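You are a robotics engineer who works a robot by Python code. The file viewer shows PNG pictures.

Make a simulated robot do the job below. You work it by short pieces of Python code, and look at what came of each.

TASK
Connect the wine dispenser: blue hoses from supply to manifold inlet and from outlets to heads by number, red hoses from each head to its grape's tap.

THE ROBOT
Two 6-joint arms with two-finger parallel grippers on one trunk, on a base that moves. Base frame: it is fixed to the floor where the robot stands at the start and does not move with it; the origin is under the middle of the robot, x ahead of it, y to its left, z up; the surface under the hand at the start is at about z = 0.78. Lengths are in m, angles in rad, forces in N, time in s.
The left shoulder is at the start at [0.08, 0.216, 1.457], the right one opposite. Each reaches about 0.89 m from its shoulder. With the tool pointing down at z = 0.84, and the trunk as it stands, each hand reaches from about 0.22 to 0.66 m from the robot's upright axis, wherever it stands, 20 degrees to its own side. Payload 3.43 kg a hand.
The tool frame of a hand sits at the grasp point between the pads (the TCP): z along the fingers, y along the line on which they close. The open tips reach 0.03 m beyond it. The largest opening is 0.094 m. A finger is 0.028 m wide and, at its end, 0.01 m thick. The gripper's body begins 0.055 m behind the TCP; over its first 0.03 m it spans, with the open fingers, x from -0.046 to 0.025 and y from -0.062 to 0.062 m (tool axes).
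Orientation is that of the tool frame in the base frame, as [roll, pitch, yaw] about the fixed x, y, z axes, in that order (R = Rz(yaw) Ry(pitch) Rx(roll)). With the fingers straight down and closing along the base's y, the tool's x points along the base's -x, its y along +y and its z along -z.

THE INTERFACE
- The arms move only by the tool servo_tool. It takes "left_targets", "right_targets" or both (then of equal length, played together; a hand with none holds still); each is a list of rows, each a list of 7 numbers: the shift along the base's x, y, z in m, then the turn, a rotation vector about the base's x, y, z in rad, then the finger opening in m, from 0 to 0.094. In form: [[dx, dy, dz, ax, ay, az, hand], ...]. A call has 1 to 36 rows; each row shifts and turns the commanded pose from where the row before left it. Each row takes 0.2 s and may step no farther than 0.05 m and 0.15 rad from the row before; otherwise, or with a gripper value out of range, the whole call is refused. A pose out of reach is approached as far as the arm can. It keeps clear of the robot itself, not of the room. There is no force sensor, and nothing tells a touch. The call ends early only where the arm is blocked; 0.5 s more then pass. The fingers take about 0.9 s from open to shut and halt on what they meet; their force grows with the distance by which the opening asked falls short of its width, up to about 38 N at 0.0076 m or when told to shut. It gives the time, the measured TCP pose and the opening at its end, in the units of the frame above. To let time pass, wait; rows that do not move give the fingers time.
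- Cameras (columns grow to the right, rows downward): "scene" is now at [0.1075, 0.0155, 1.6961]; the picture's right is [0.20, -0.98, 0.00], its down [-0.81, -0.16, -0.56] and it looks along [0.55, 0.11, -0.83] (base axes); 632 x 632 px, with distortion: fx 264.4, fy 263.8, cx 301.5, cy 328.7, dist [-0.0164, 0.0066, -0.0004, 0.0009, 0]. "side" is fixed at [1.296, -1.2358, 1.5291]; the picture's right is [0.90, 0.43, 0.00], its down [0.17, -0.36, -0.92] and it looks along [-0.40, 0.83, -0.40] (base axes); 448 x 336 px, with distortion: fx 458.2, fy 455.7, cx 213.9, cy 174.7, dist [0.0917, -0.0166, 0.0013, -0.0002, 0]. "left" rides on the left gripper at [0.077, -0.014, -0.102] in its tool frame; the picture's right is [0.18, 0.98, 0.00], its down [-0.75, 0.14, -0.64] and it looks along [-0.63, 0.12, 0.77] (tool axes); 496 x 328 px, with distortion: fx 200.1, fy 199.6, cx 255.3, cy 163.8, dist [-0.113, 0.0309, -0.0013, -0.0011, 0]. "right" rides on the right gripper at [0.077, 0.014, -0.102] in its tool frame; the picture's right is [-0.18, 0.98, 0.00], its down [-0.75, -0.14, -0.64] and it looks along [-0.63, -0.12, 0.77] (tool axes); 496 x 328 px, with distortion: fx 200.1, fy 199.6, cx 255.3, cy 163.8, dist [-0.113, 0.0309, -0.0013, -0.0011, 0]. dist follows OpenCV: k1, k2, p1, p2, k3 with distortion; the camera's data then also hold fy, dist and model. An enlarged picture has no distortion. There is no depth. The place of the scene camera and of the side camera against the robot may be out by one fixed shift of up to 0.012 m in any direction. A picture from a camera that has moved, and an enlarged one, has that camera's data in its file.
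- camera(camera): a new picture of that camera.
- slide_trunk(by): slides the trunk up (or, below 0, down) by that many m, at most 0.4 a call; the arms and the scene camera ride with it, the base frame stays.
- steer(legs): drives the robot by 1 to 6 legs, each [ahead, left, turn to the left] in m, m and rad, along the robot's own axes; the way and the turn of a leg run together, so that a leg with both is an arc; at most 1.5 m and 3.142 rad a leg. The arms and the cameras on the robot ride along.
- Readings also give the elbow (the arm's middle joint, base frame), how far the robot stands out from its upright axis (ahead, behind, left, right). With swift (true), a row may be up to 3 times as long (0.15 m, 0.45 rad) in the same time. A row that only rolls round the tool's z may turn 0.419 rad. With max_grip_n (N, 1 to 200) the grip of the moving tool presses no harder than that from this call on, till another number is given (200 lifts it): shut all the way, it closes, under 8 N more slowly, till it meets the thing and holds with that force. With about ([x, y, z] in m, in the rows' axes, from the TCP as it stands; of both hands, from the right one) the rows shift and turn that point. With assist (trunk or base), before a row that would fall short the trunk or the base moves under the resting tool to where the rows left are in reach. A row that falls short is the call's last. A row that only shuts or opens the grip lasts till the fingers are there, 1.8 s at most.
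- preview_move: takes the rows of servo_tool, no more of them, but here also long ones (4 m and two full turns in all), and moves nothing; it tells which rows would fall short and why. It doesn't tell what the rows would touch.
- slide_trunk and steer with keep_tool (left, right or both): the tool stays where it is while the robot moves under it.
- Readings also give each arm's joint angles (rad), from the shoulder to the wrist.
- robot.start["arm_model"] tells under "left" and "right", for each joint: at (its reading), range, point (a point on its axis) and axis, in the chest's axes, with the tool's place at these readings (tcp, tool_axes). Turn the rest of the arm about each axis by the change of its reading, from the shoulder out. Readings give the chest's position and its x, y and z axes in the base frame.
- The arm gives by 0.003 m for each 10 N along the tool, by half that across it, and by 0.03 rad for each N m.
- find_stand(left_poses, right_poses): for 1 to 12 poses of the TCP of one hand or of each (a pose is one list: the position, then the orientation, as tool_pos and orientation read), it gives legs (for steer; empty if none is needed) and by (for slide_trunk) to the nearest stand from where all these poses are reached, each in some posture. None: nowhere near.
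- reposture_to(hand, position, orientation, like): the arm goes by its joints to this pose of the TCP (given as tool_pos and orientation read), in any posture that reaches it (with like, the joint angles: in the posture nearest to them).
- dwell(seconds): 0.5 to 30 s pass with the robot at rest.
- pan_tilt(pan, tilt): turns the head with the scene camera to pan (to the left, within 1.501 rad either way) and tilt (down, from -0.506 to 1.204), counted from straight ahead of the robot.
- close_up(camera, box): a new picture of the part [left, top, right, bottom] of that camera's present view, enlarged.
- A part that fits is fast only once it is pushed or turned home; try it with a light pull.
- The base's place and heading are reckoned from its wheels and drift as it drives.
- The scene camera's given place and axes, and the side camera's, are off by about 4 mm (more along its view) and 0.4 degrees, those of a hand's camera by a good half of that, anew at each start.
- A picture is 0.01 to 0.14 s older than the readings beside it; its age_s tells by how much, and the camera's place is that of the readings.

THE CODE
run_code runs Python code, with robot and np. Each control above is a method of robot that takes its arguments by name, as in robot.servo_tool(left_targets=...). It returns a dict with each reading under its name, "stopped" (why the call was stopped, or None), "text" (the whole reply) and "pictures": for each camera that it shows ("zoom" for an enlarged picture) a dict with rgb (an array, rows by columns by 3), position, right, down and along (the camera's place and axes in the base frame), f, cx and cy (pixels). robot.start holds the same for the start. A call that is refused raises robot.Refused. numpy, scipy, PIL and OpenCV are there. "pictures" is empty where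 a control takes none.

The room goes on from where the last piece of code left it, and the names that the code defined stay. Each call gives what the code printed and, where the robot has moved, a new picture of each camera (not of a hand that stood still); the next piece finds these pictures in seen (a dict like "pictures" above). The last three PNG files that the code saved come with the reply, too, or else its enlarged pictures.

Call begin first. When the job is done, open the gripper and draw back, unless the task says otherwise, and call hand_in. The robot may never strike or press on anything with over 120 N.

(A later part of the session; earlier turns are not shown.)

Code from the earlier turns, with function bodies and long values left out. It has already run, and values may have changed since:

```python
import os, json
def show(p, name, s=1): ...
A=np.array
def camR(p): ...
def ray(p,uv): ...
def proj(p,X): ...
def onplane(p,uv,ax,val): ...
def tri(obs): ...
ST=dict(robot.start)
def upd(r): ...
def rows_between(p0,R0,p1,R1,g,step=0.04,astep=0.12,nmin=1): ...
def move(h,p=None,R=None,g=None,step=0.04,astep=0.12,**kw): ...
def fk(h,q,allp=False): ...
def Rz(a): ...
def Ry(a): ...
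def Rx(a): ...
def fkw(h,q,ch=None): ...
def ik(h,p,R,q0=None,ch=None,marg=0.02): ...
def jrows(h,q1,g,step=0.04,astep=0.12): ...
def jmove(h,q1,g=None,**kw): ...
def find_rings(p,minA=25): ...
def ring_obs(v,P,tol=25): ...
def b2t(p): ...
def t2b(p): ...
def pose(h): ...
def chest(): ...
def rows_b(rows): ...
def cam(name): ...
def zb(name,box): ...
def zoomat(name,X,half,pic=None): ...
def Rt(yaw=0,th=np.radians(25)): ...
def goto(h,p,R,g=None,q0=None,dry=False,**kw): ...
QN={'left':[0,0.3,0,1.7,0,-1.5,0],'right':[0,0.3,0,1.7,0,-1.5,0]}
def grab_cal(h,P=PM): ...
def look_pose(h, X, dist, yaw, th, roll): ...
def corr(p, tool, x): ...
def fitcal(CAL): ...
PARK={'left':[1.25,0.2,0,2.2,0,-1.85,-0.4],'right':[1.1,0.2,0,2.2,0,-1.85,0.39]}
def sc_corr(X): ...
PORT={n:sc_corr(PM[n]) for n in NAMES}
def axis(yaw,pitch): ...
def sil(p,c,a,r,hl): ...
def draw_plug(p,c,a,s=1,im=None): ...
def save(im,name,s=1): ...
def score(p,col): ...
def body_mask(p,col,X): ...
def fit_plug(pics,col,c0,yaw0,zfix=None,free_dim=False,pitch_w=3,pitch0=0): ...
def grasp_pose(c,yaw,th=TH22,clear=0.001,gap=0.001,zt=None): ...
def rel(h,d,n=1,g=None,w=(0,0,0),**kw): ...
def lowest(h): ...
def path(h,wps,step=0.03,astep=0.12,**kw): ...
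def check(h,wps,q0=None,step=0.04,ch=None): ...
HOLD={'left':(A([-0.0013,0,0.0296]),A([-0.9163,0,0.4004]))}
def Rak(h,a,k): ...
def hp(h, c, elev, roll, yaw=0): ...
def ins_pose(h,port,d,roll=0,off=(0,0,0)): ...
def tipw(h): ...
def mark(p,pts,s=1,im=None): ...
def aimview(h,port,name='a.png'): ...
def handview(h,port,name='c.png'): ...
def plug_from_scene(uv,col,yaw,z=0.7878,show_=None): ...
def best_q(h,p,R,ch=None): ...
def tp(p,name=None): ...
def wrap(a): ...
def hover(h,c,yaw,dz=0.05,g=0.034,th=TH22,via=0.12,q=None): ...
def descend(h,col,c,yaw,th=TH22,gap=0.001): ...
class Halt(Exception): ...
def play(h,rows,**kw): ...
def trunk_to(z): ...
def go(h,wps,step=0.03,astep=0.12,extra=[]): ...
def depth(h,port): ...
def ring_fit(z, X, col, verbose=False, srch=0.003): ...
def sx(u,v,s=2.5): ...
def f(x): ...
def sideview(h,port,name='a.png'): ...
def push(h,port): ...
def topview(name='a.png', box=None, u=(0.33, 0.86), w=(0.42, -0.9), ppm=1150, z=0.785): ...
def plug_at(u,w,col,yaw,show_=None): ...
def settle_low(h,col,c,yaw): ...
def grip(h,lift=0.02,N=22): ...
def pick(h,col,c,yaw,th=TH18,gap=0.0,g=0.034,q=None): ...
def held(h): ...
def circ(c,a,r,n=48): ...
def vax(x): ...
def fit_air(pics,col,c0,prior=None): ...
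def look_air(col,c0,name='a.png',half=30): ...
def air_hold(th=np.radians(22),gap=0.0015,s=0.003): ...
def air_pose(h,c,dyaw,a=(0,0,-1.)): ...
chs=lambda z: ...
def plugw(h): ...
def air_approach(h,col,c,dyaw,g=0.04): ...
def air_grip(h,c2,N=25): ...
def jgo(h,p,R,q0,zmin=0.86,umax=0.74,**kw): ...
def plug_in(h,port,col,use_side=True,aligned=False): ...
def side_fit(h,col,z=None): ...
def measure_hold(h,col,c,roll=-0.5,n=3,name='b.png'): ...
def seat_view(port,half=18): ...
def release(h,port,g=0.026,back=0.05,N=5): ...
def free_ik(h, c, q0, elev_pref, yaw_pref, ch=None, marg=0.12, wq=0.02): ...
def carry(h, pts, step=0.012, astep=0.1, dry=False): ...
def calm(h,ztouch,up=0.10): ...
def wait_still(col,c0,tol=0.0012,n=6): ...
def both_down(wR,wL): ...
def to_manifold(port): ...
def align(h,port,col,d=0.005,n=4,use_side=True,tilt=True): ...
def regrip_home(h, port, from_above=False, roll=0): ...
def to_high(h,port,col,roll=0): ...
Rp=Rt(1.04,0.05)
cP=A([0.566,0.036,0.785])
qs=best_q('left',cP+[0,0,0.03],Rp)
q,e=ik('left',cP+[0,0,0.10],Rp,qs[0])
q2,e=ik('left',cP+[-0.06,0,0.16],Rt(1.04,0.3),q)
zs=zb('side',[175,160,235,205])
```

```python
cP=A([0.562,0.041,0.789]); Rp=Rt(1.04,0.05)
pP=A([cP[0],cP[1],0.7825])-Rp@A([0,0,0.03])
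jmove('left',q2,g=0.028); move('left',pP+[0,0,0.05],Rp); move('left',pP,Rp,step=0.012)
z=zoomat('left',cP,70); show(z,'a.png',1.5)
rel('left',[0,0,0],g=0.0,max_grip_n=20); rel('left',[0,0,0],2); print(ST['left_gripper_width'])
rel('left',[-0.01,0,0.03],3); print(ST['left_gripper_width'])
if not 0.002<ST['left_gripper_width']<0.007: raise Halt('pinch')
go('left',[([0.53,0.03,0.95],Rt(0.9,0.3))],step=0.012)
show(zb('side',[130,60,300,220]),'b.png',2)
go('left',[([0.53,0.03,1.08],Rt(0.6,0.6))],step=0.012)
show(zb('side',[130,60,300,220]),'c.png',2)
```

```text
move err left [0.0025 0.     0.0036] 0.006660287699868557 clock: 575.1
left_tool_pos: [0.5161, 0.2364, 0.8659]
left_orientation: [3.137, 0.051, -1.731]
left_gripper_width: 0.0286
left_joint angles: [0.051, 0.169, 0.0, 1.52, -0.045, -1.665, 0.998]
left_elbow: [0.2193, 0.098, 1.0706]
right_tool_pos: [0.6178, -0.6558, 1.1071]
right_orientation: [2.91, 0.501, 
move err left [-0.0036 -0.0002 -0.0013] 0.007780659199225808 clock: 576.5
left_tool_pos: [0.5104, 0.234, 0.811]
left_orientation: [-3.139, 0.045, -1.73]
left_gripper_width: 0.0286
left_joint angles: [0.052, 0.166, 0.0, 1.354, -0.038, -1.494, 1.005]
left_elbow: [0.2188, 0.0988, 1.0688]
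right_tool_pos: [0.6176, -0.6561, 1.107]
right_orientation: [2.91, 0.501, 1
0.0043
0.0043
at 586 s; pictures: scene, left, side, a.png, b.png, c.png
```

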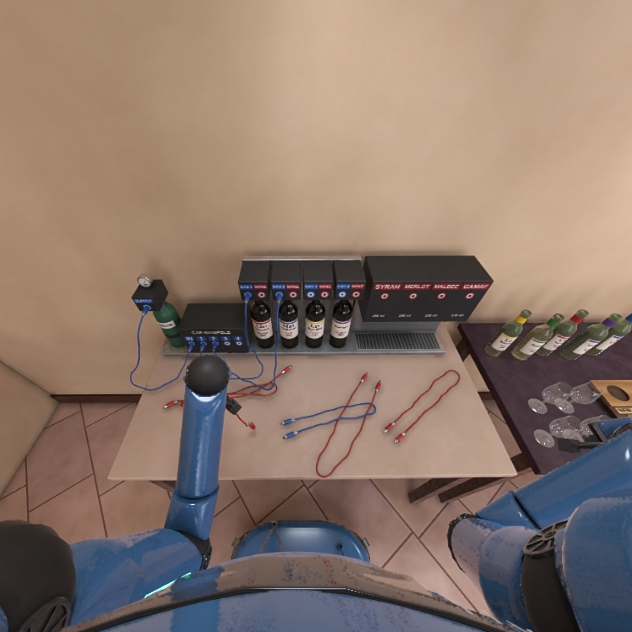

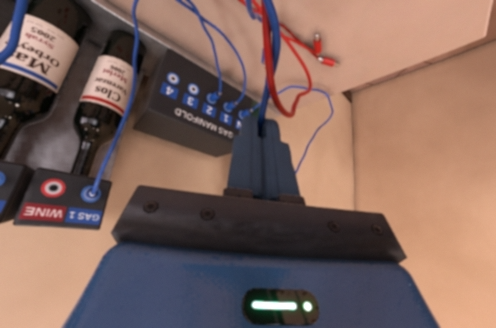

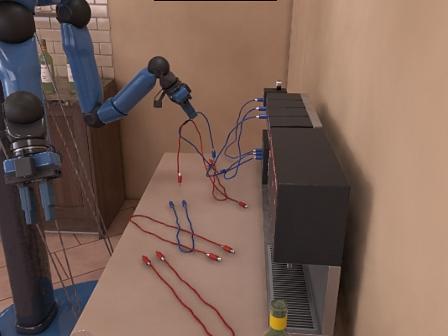

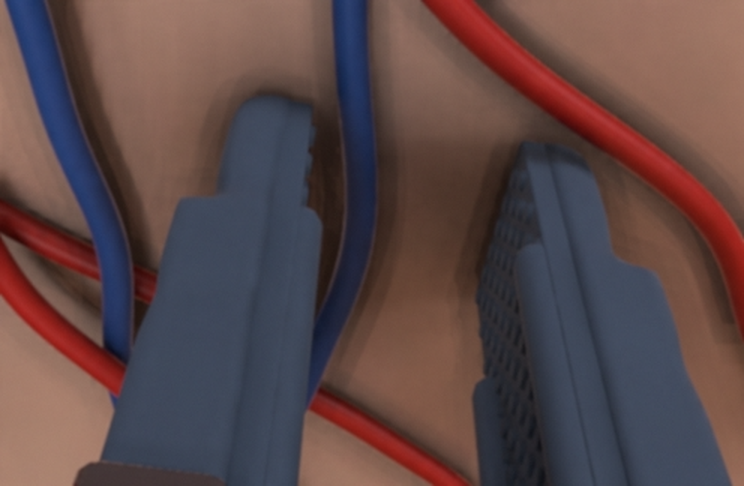

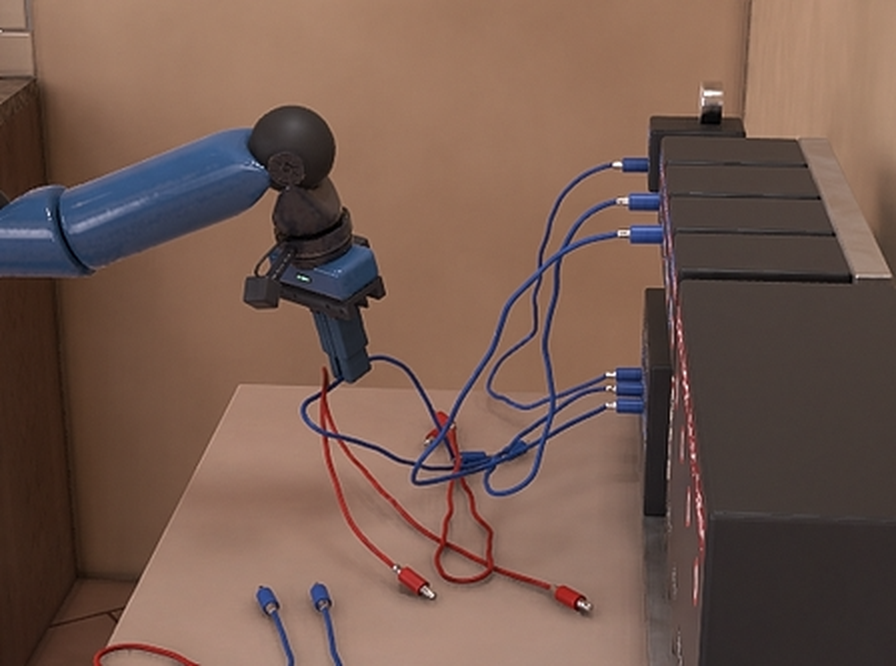

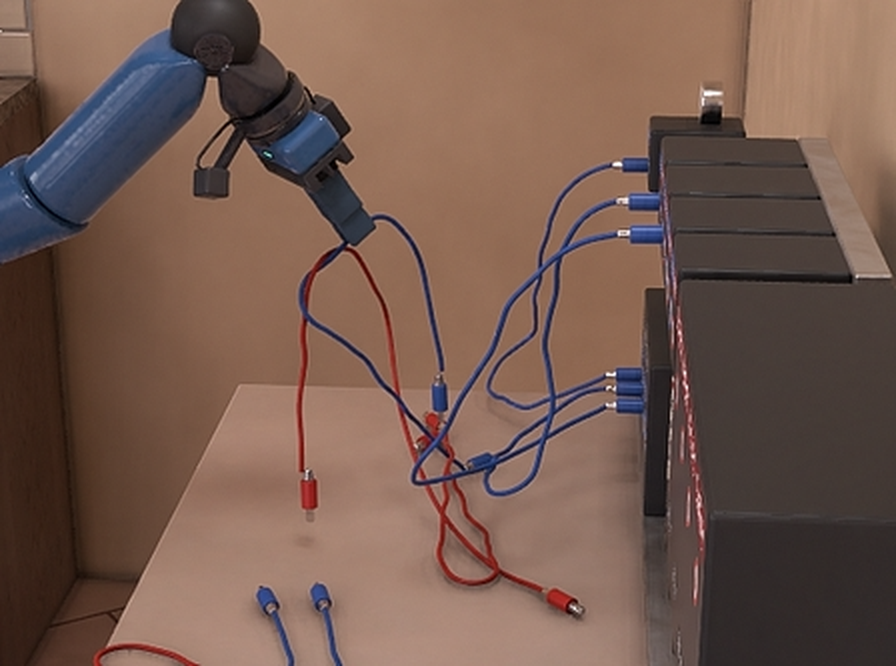

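```python
go('left',[([0.58,0.0,1.06],Rt(0.1,1.0)),([0.61,-0.04,1.08],Rt(-0.3,1.45))],step=0.012,astep=0.08)
upd(robot.dwell(seconds=1.5)); print(ST['left_gripper_width'])
show(zb('side',[130,60,300,220]),'b.png',2)
show(zb('scene',[150,310,320,480]),'c.png',1.3)
```

```text
0.0043
at 595 s; pictures: scene, left, side, b.png, c.png
```

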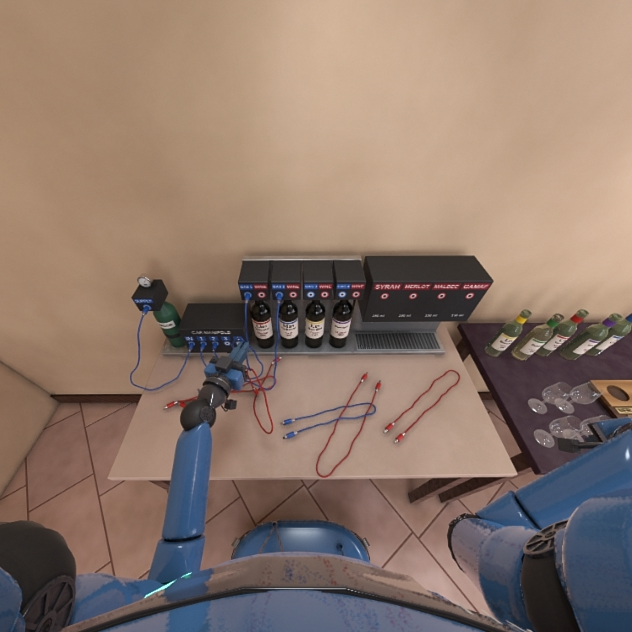

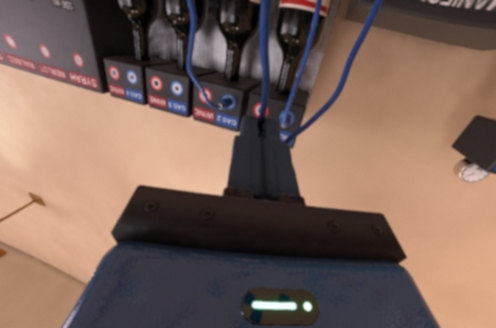

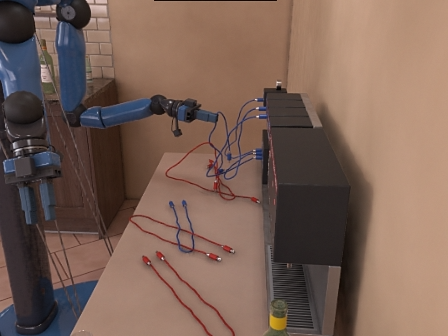

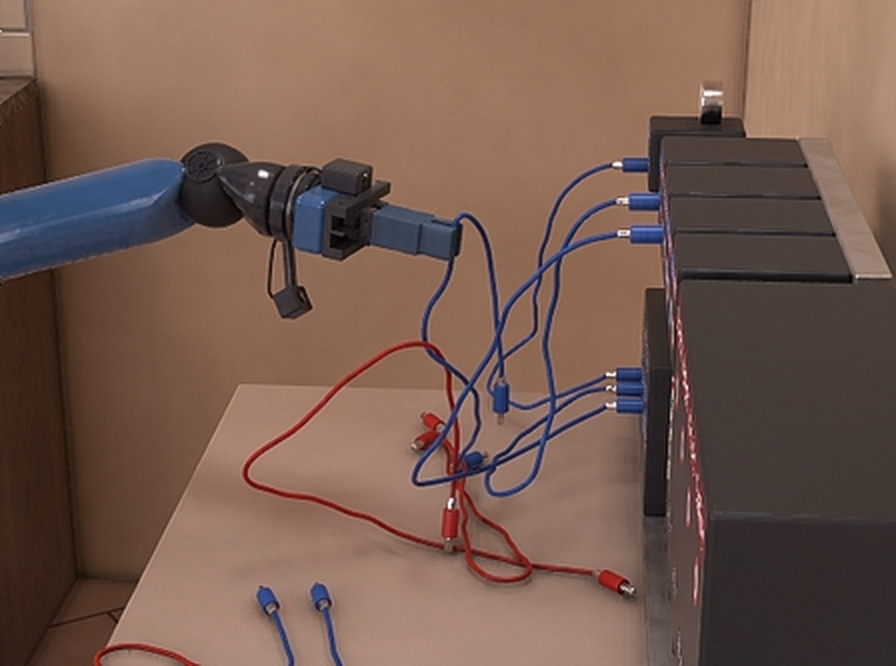

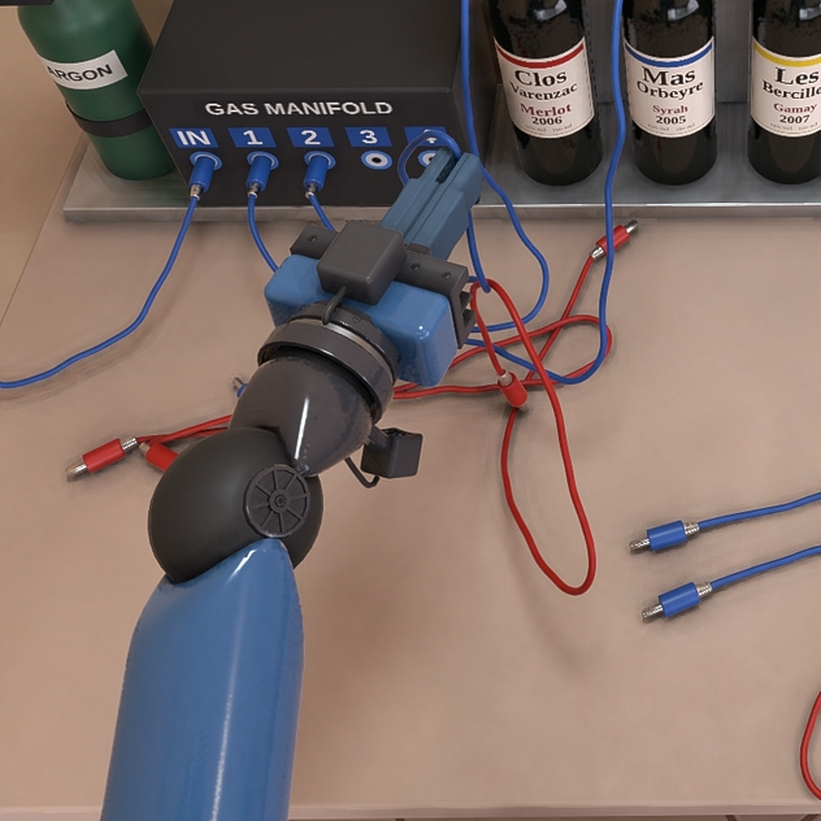

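```python
for R_ in (Rt(-0.7,1.4),Rt(-0.9,1.4),Rt(-1.1,1.4)):
    wps=[([0.53,0.0,1.09],R_),([0.52,0.02,1.17],R_)]
    ok,q=check('left',wps+[([0.52,0.02,1.3],R_)]); print(ok,q)
    if ok: break
go('left',wps,step=0.012,astep=0.08); upd(robot.dwell(seconds=1))
show(zb('side',[130,60,300,220]),'a.png',2)
go('left',[([0.52,0.02,1.25],R_)],step=0.01); upd(robot.dwell(seconds=1.5)); print(ST['left_gripper_width'])
show(zb('side',[130,60,300,220]),'b.png',2)
show(zb('scene',[150,310,320,480]),'c.png',1.3)
```

```text
True [ 0.5573  0.1463  0.      2.5346  1.2068 -1.5838 -0.4351]
0.0043
at 605 s; pictures: scene, left, side, a.png, b.png, c.png
```

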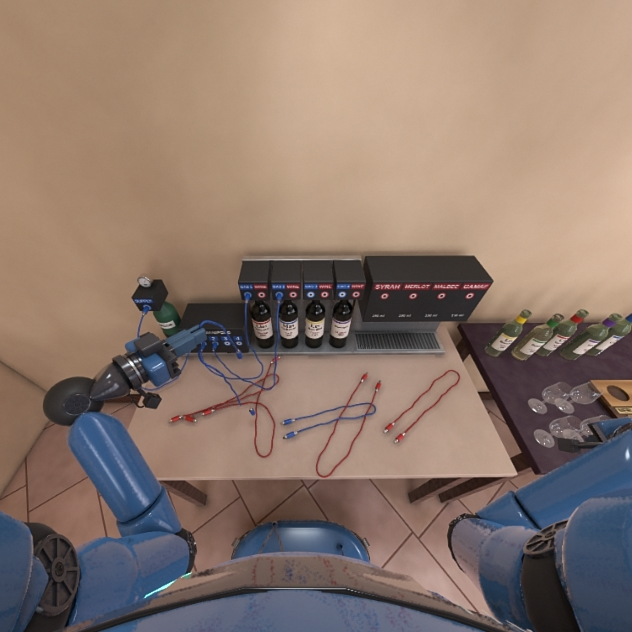

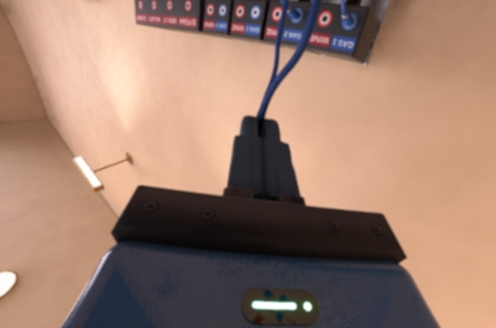

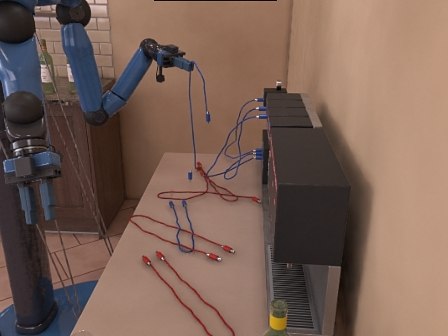

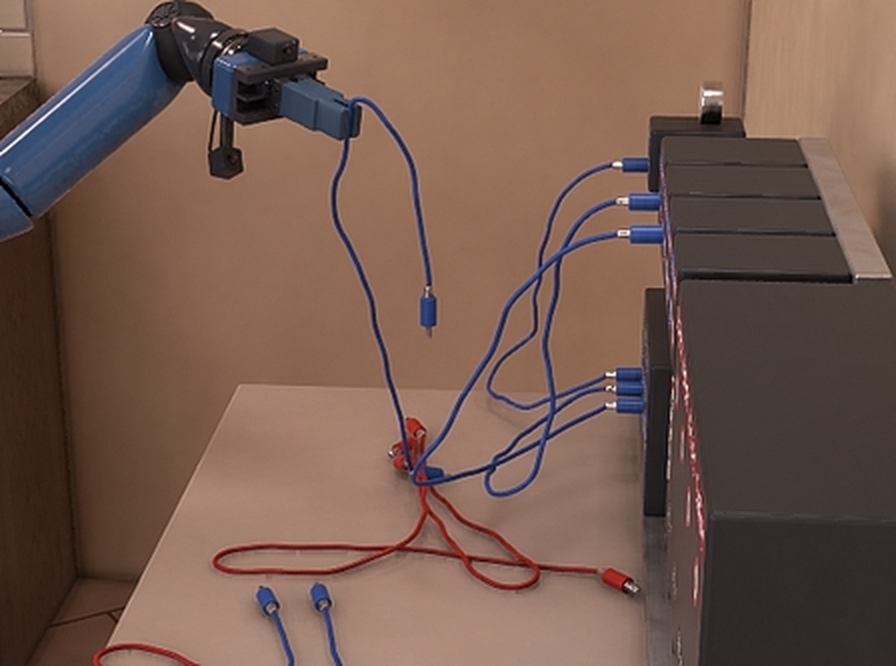

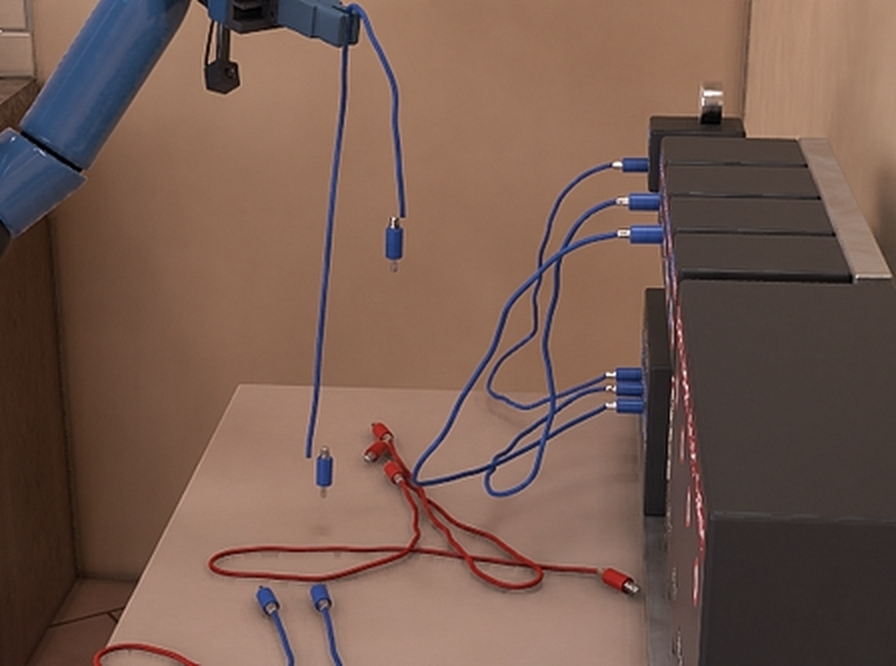

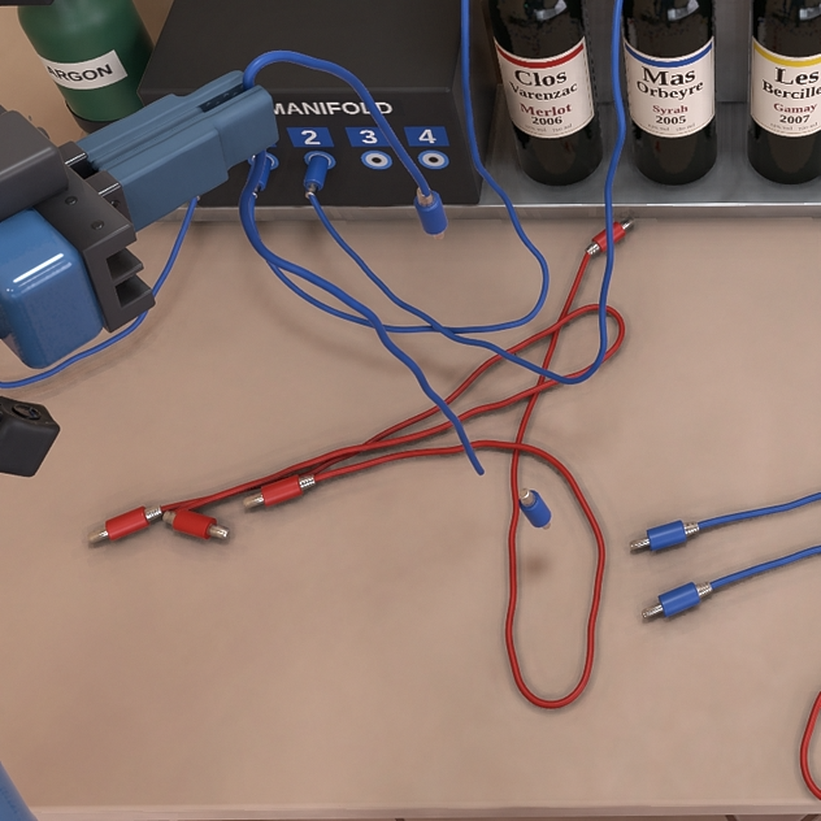

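```python
HOLD['left']=(A([0,0,0.022]),air_hold()[1])
go('left',[([0.52,0.02,1.29],R_),([0.53,-0.22,1.29],Rt(-0.8,1.4)),([0.66,-0.28,1.29],Rt(-0.6,1.4))],step=0.012,astep=0.08)
trunk_to(1.40); upd(robot.dwell(seconds=2))
show(zb('side',[130,60,300,220]),'c.png',2)
print(pose('left')[0],plugw('left'))
calm('left',plugw('left')[2]-(pose('left')[0][2]-1.198),0.085)
c=wait_still('b',A([0.665,-0.29,0.878]))
```

```text
unreachable [ 0.5214 -0.0143  1.29  ] 0.003534230264427299 [ 0.45  0.09  0.    2.55  1.13 -1.53 -0.46]
Traceback (most recent call last):
  File "code77", line 3, in <module>
    go('left',[([0.52,0.02,1.29],R_),([0.53,-0.22,1.29],Rt(-0.8,1.4)),([0.66,-0.28,1.29],Rt(-0.6,1.4))],step=0.012,astep=0.08)
    ~~^^^^^^^^^^^^^^^^^^^^^^^^^^^^^^^^^^^^^^^^^^^^^^^^^^^^^^^^^^^^^^^^^^^^^^^^^^^^^^^^^^^^^^^^^^^^^^^^^^^^^^^^^^^^^^^^^^^^^^^^
  File "code42", line 20, in go
    if not ok: raise Halt('path not reachable')
               ^^^^^^^^^^^^^^^^^^^^^^^^^^^^^^^^
Halt: path not reachable
at 605 s; pictures: none, as the robot has not moved
```

```python
go('left',[([0.53,0.0,1.28],Rt(-0.9,1.4)),([0.55,-0.22,1.29],Rt(-1.1,1.4)),([0.67,-0.28,1.29],Rt(-0.8,1.4))],step=0.012,astep=0.08)
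trunk_to(1.40); upd(robot.dwell(seconds=2))
show(zb('side',[130,60,300,220]),'c.png',2)
print(pose('left')[0],plugw('left'))
calm('left',plugw('left')[2]-(pose('left')[0][2]-1.198),0.085)
c=wait_still('b',A([0.675,-0.29,0.878]))
```

```text
[ 0.6701 -0.2796  1.2686] [ 0.6852 -0.2952  1.2649]
hanging [ 0.6843 -0.3191  0.8768] [-0.0136 -0.0082 -0.9999] 0.14
hanging [ 0.6804 -0.3174  0.8774] [ 0.0154 -0.0067 -0.9999] 0.39
hanging [ 0.6809 -0.3172  0.8764] [-0.0082 -0.0004 -1.    ] 0.13
hanging [ 0.6808 -0.3171  0.8764] [-0.01   -0.0038 -0.9999] 0.12
at 639 s; pictures: scene, right, left, side, c.png, b.png, a.png
```

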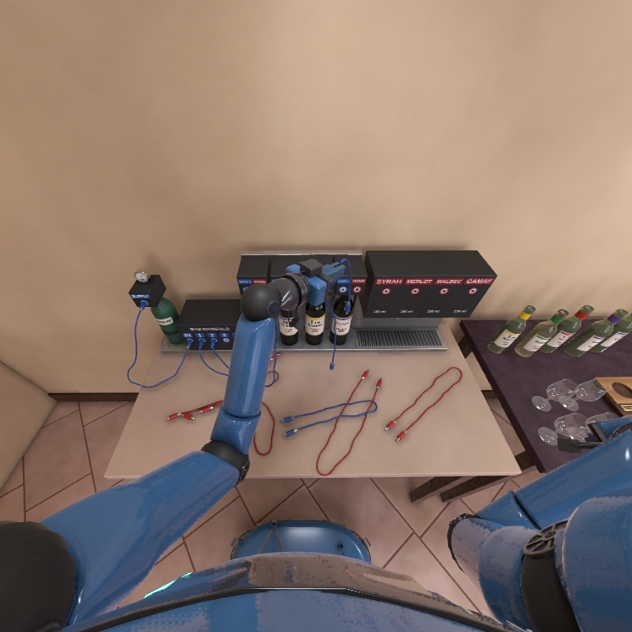

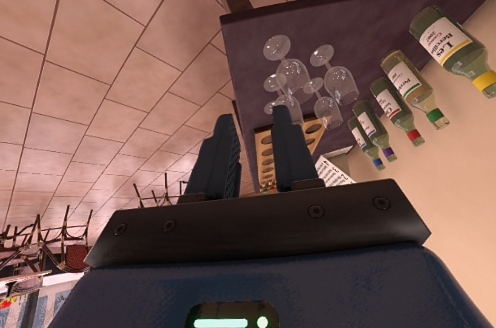

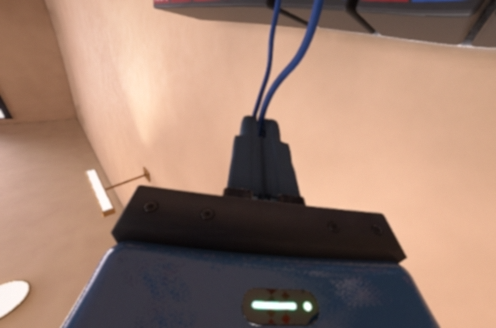

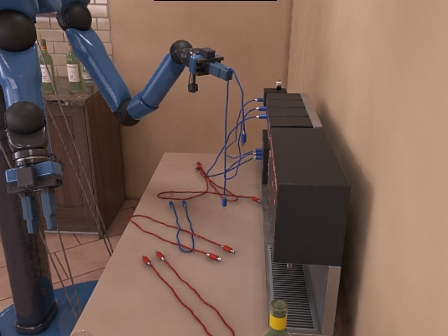

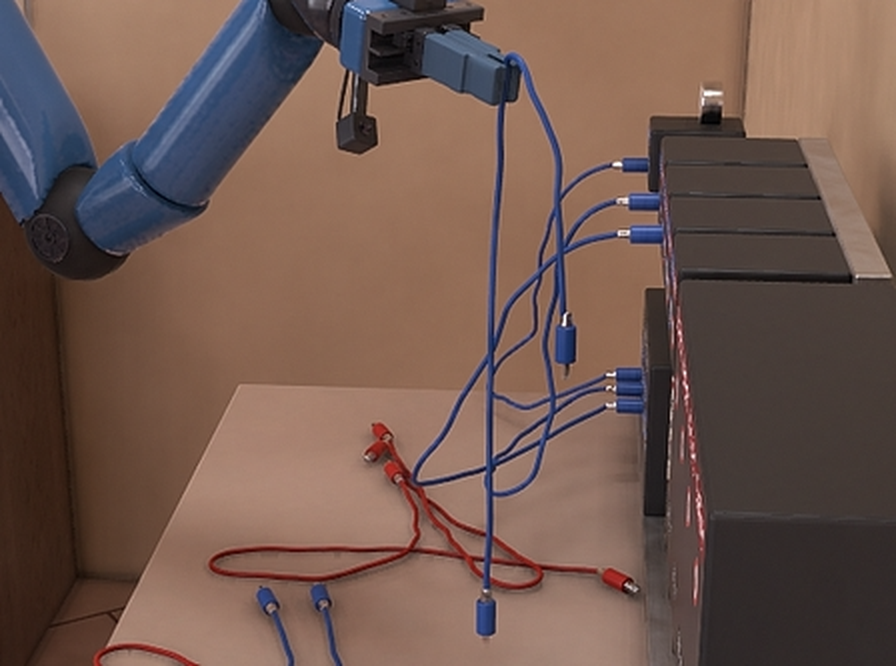

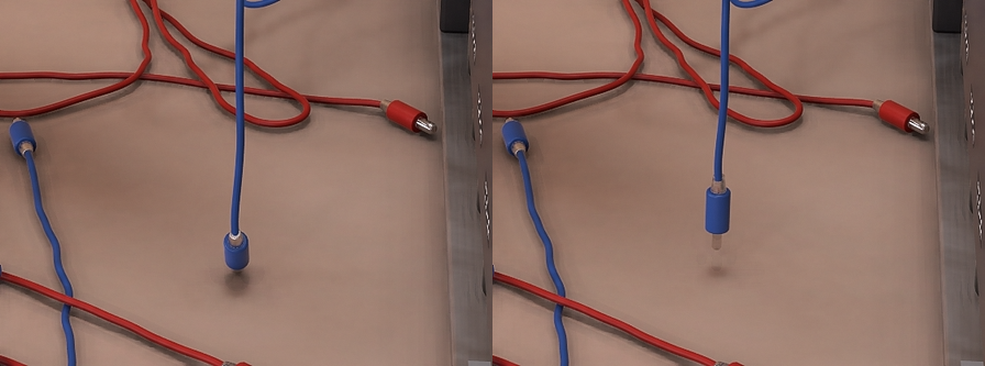

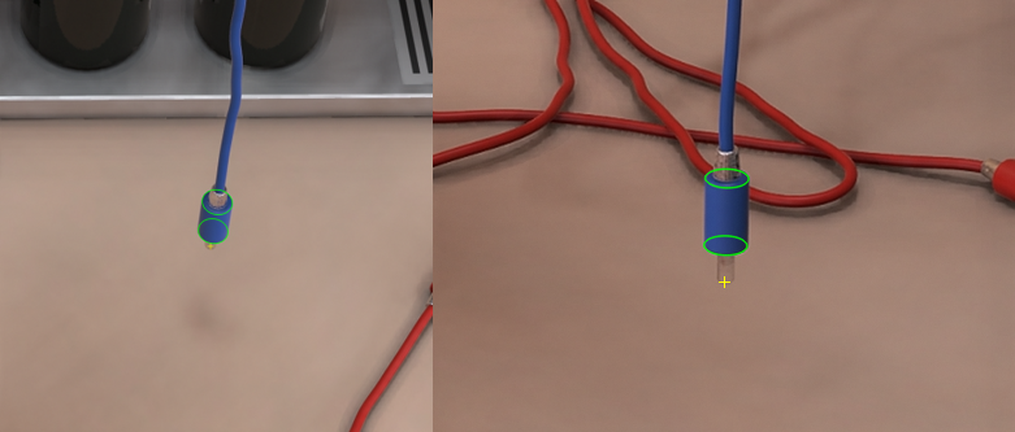

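```python
c2,e=air_approach('right','b',c,1.3)
if e>0.5: raise Halt('fit')
air_grip('right',c2)
go('left',[([0.62,-0.2,1.20],Rt(-0.9,1.4)),([0.54,-0.13,1.15],Rt(-1.0,1.4))],step=0.015)
go('right',[air_pose('right',[0.64,-0.33,0.97],1.3)],step=0.02)
jgo('right',*hp('right',[0.64,-0.33,1.12],0.3,0,0.2),QN['right'],step=0.02); held('right')
show(zb('side',[130,40,300,220]),'b.png',2)
carry('right',[([0.60,-0.26,1.30],0.9,0.7),([0.55,-0.18,1.42],1.1,0.9)])
show(zb('side',[130,10,300,190]),'c.png',2)
```

```text
path z 0.959 u 0.649 w -0.83 -0.432
hand fit [ 0.6813 -0.3169  0.8765] [0.4788 0.2018 0.0944] 0.12
in tool [-0.0055 -0.0003  0.0234] wanted [-0.0049  0.      0.0231] 0.21
width 0.0138
carry end q [-0.14  0.62  0.    2.45  0.91 -1.65 -0.05] elev 1.06 yaw 1.04
at 667 s; pictures: scene, right, left, side, a.png, b.png, c.png
```

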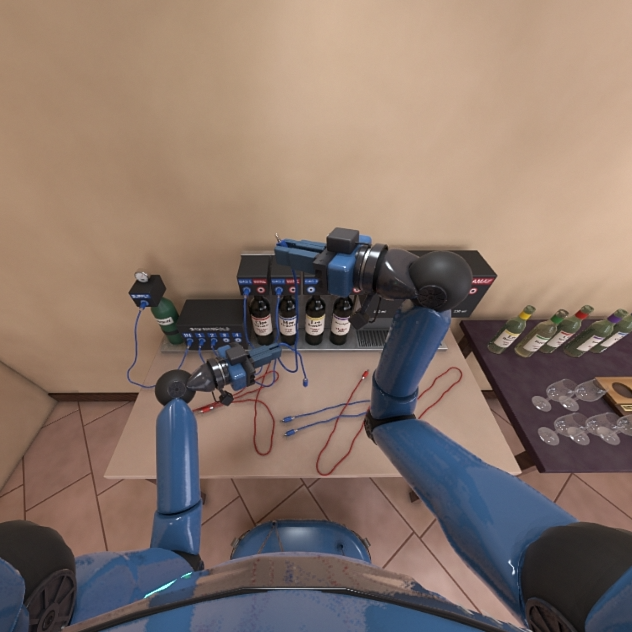

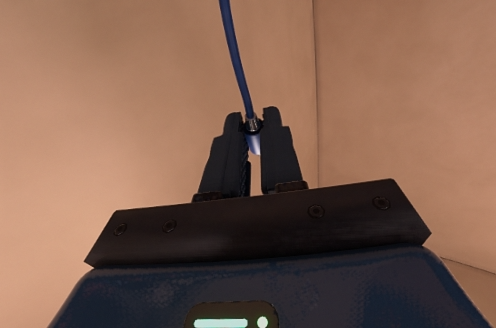

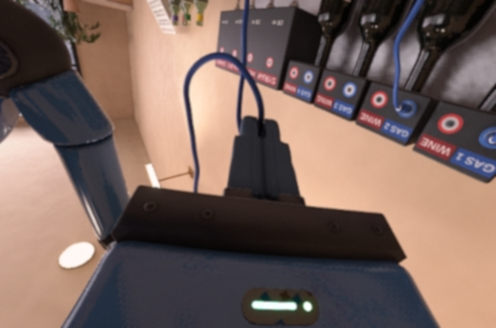

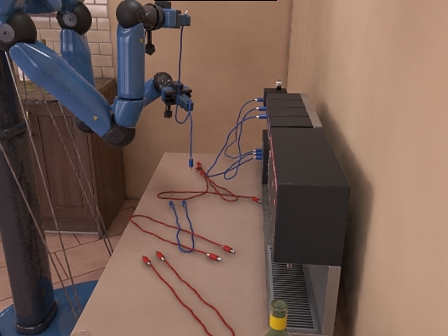

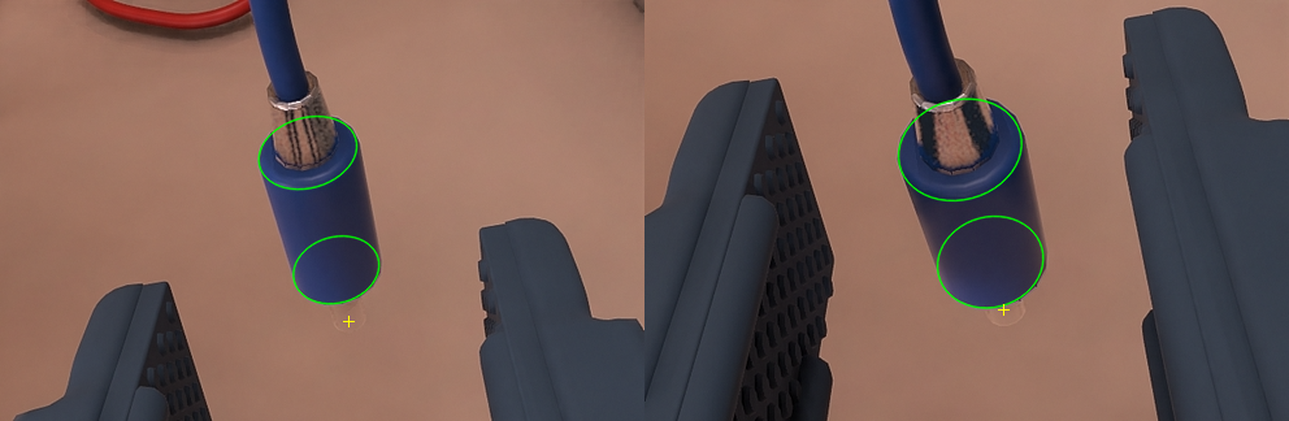

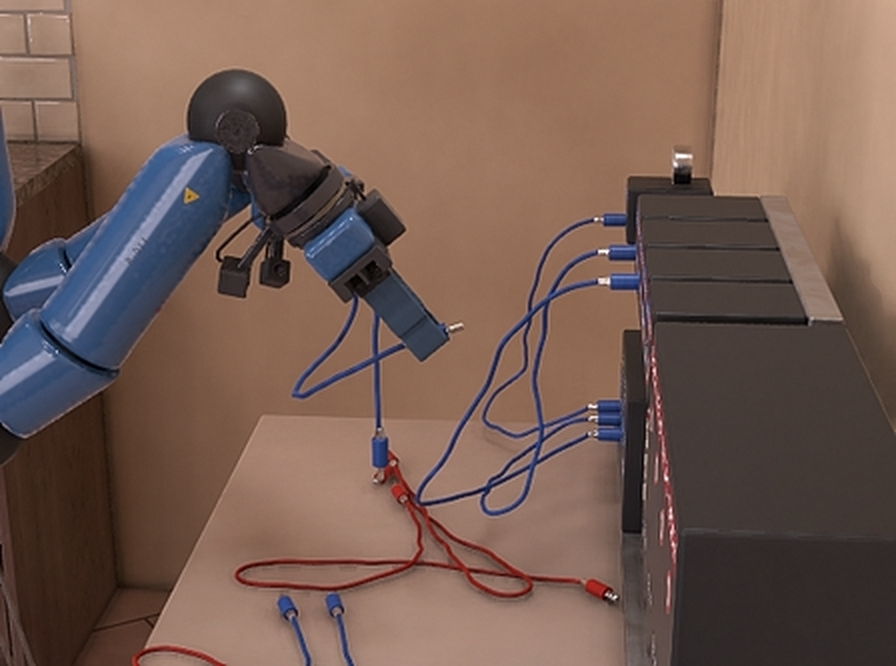

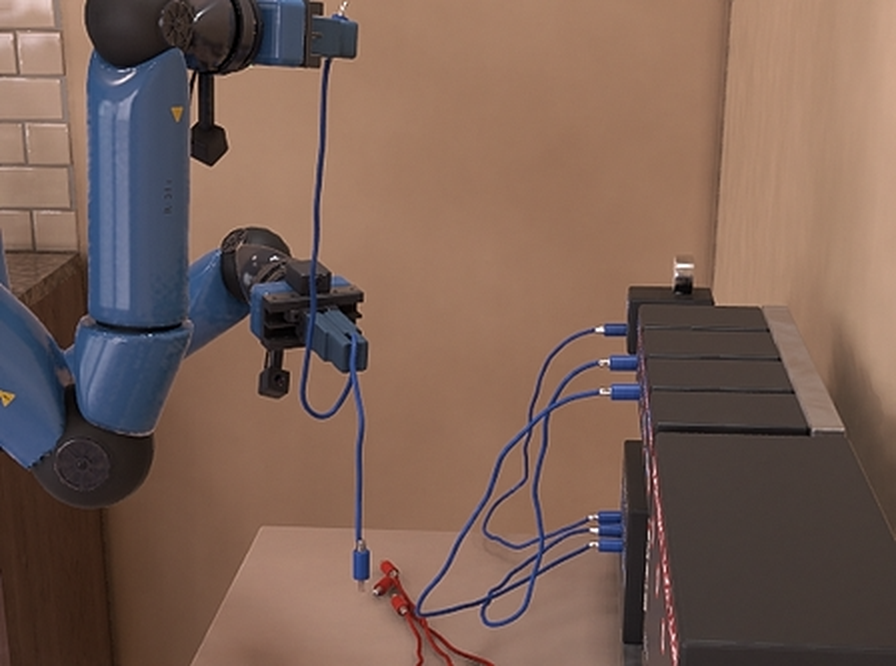

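```python
carry('right',[([0.55,-0.19,1.46],1.1,0.9)])
go('left',[([0.54,-0.13,1.09],Rt(-0.8,0.75))],step=0.015,astep=0.08)
show(zb('side',[130,10,300,190]),'b.png',2)
rel('left',[0,0,0],g=0.04,max_grip_n=200); p,R=pose('left')
go('left',[(p+[-0.02,0.10,0.02],Rt(-0.6,0.9))],step=0.012); upd(robot.dwell(seconds=1.5))
show(zb('side',[130,40,300,220]),'c.png',2)
```

```text
carry end q [-0.13  0.76  0.    2.45  0.89 -1.75  0.06] elev 1.06 yaw 1.0
at 679 s; pictures: scene, right, left, side, b.png, c.png
```

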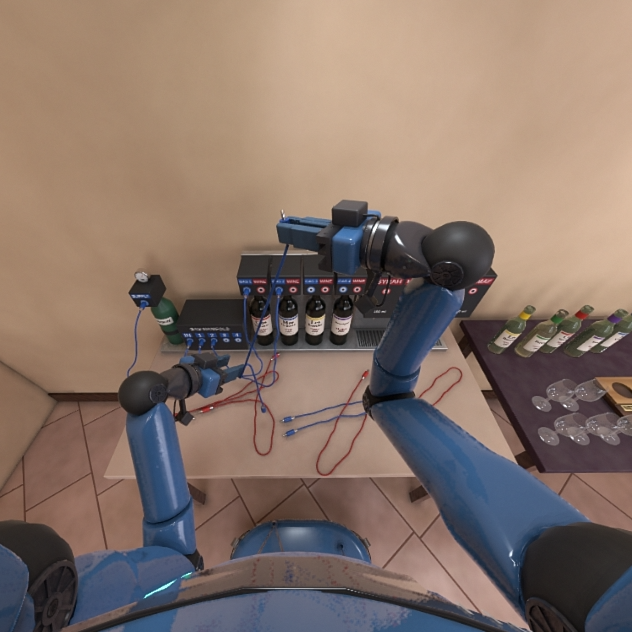

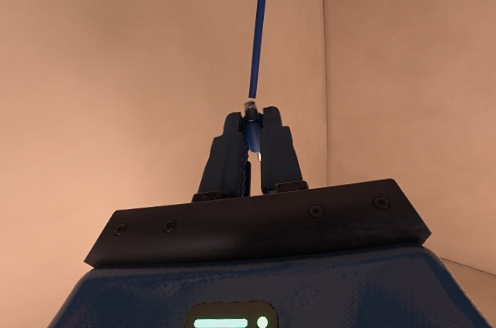

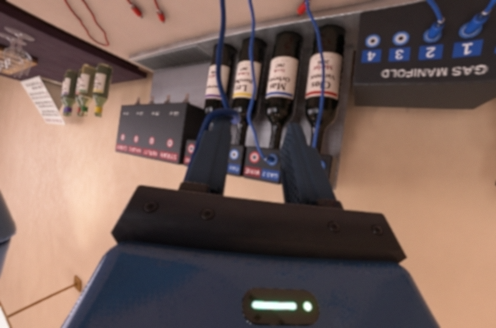

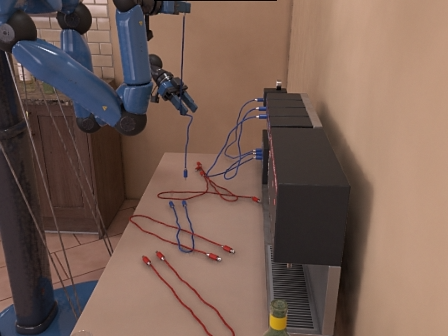

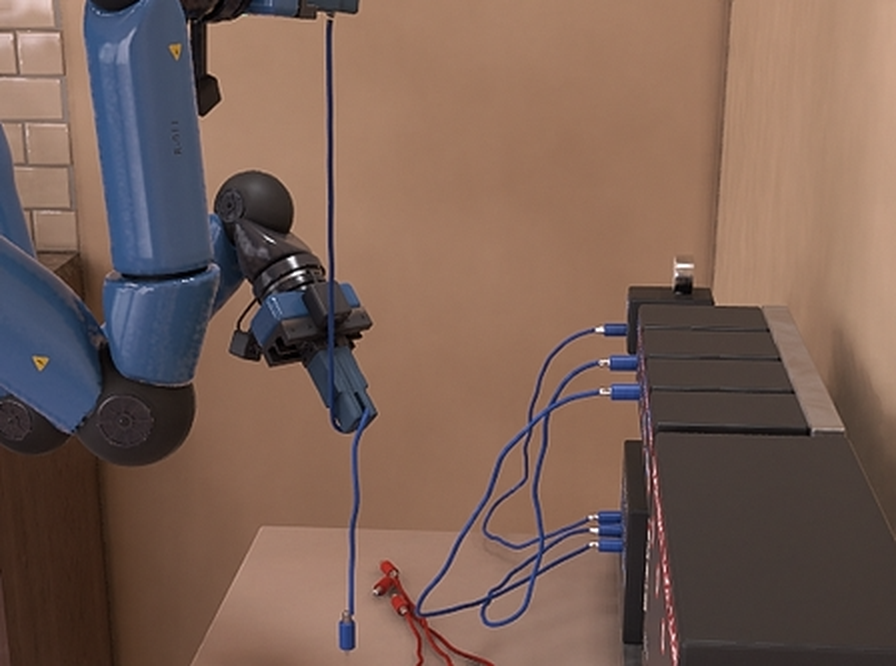

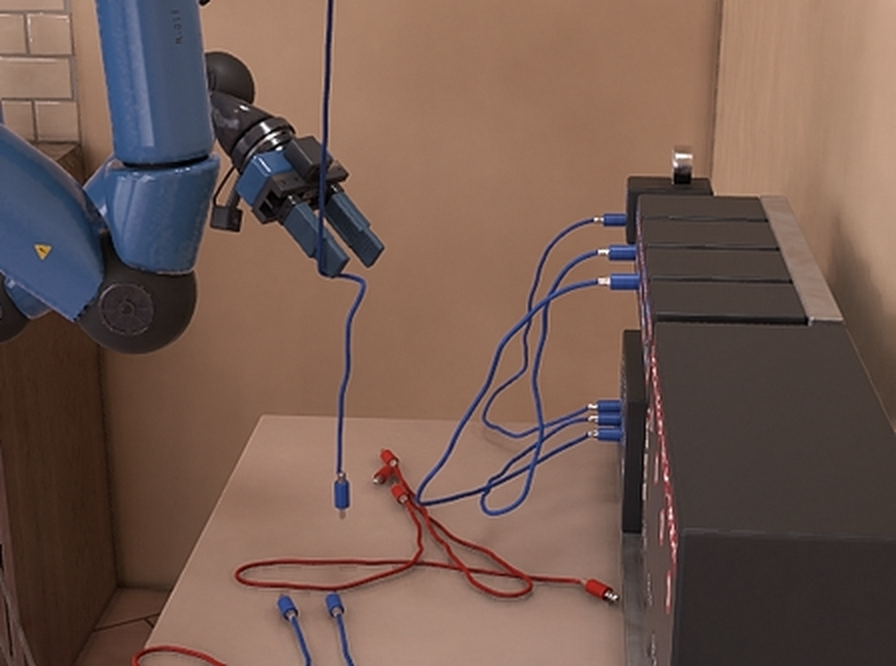

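```python
p,R=pose('left'); tipL=p+R@A([0,0,0.03])
show(zoomat('side',tipL,30),'a.png',2); show(zoomat('scene',tipL,40),'b.png',1.2); show(zb('left',[150,50,330,170]),'c.png',1.8)
print(tipL,plugw('right'),ST['right_gripper_width'])
```

```text
[ 0.5444 -0.0433  1.0974] [ 0.5511 -0.1856  1.4573] 0.0138
at 683 s; pictures: a.png, b.png, c.png
```

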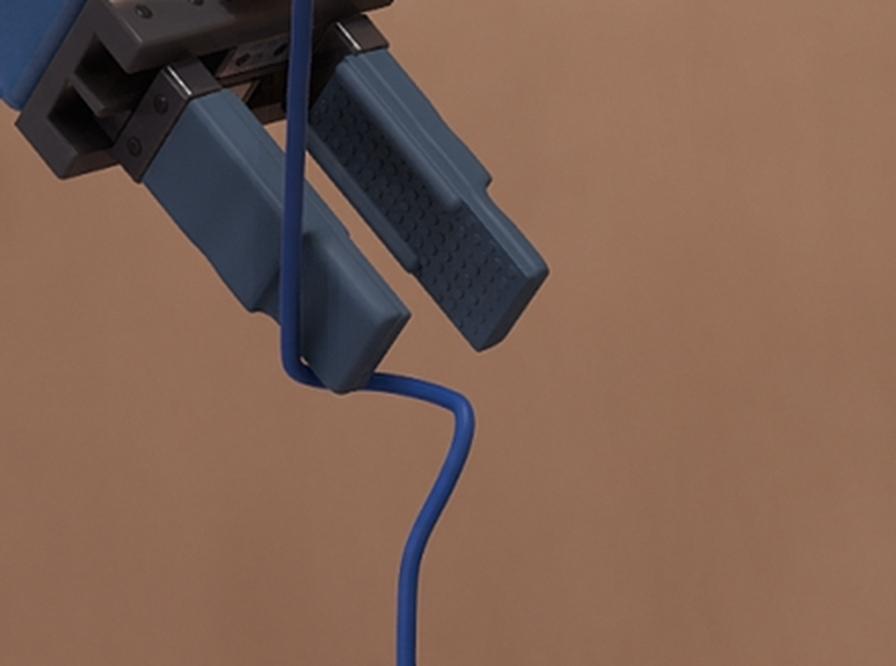

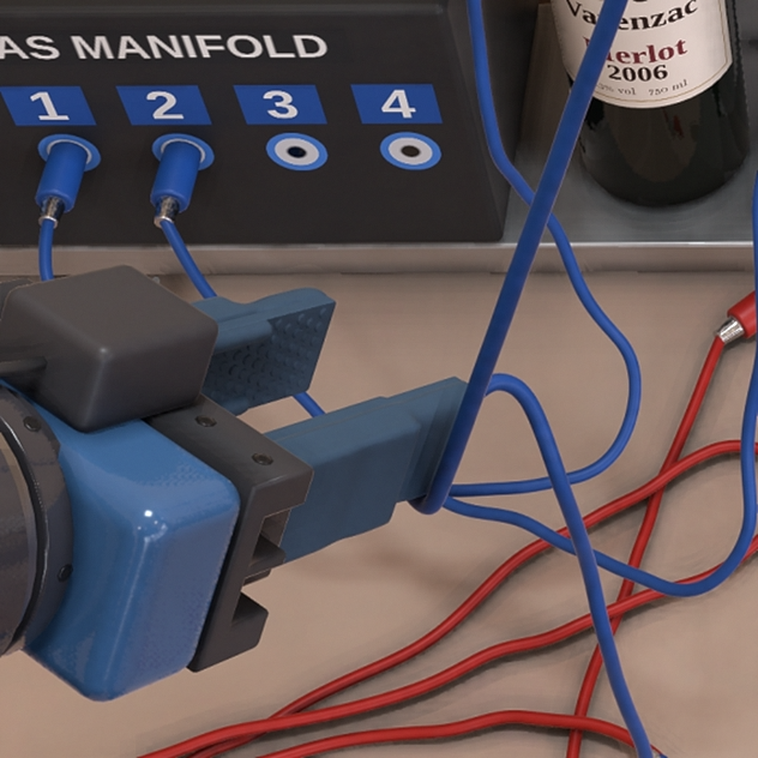

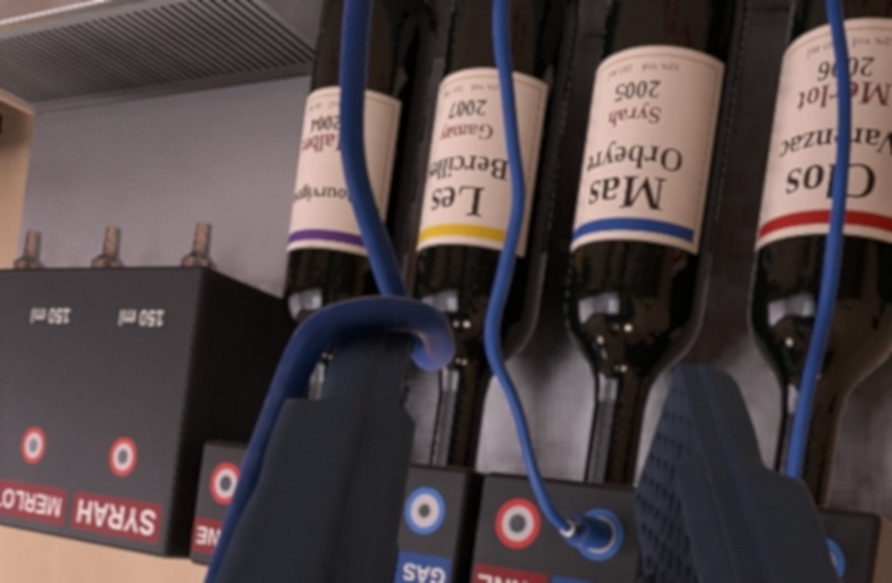

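```python
p,R=pose('left')
go('left',[(p+[0,-0.07,0.03],Rt(-0.6,0.75))],step=0.012)
p,R=pose('left'); go('left',[(p-R[:,2]*0.05+[0.02,0.01,0],Rt(-0.6,0.85))],step=0.01); upd(robot.dwell(seconds=1))
show(zb('side',[130,40,300,220]),'a.png',2); show(zb('right',[200,80,310,170]),'c.png',1.8)
```

```text
unreachable [ 0.515  -0.0695  1.1778] 0.010229247606834716 [ 0.04  0.12  0.    2.55  0.51 -1.91 -0.28]
Traceback (most recent call last):
  File "code82", line 4, in <module>
    p,R=pose('left'); go('left',[(p-R[:,2]*0.05+[0.02,0.01,0],Rt(-0.6,0.85))],step=0.01); upd(robot.dwell(seconds=1))
                      ~~^^^^^^^^^^^^^^^^^^^^^^^^^^^^^^^^^^^^^^^^^^^^^^^^^^^^^^^^^^^^^^^^
  File "code42", line 20, in go
    if not ok: raise Halt('path not reachable')
               ^^^^^^^^^^^^^^^^^^^^^^^^^^^^^^^^
Halt: path not reachable
at 688 s; pictures: scene, right, left, side
```

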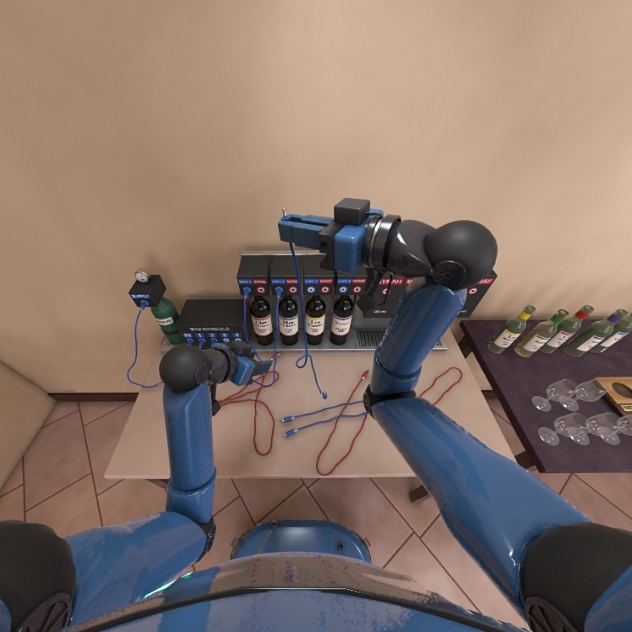

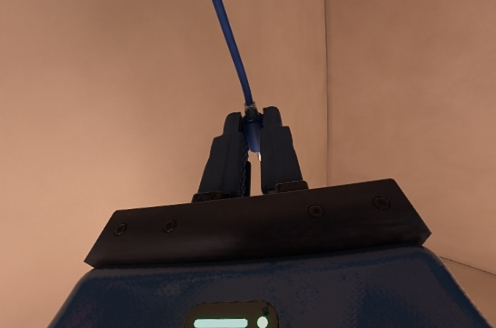

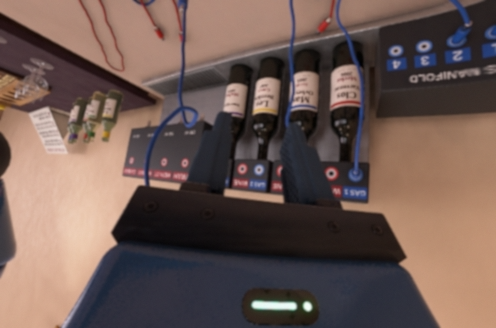

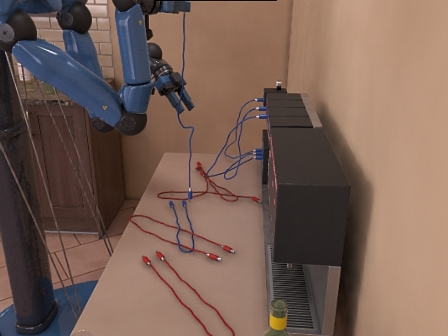

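```python
go('left',[([0.54,0.05,1.10],Rt(-0.5,0.9))],step=0.02)
carry('right',[([0.56,-0.2,1.52],1.0,0.9),([0.675,-0.33,1.52],1.0,0.3)])
upd(robot.dwell(seconds=2))
z=zb('side',[170,120,290,240]); show(z,'c.png',2)
c,a,e=look_air('b',plugw('right')-[0.015,0,0.615],half=45); print(plugw('right'))
```

```text
carry end q [-0.07  1.    0.    2.26  0.25 -1.88  0.03] elev 1.0 yaw 0.3
hanging [ 0.6568 -0.3322  0.9382] [-0.0203  0.0273 -0.9994] 0.26
[ 0.6728 -0.3301  1.5195]
at 701 s; pictures: scene, right, left, side, c.png, a.png
```

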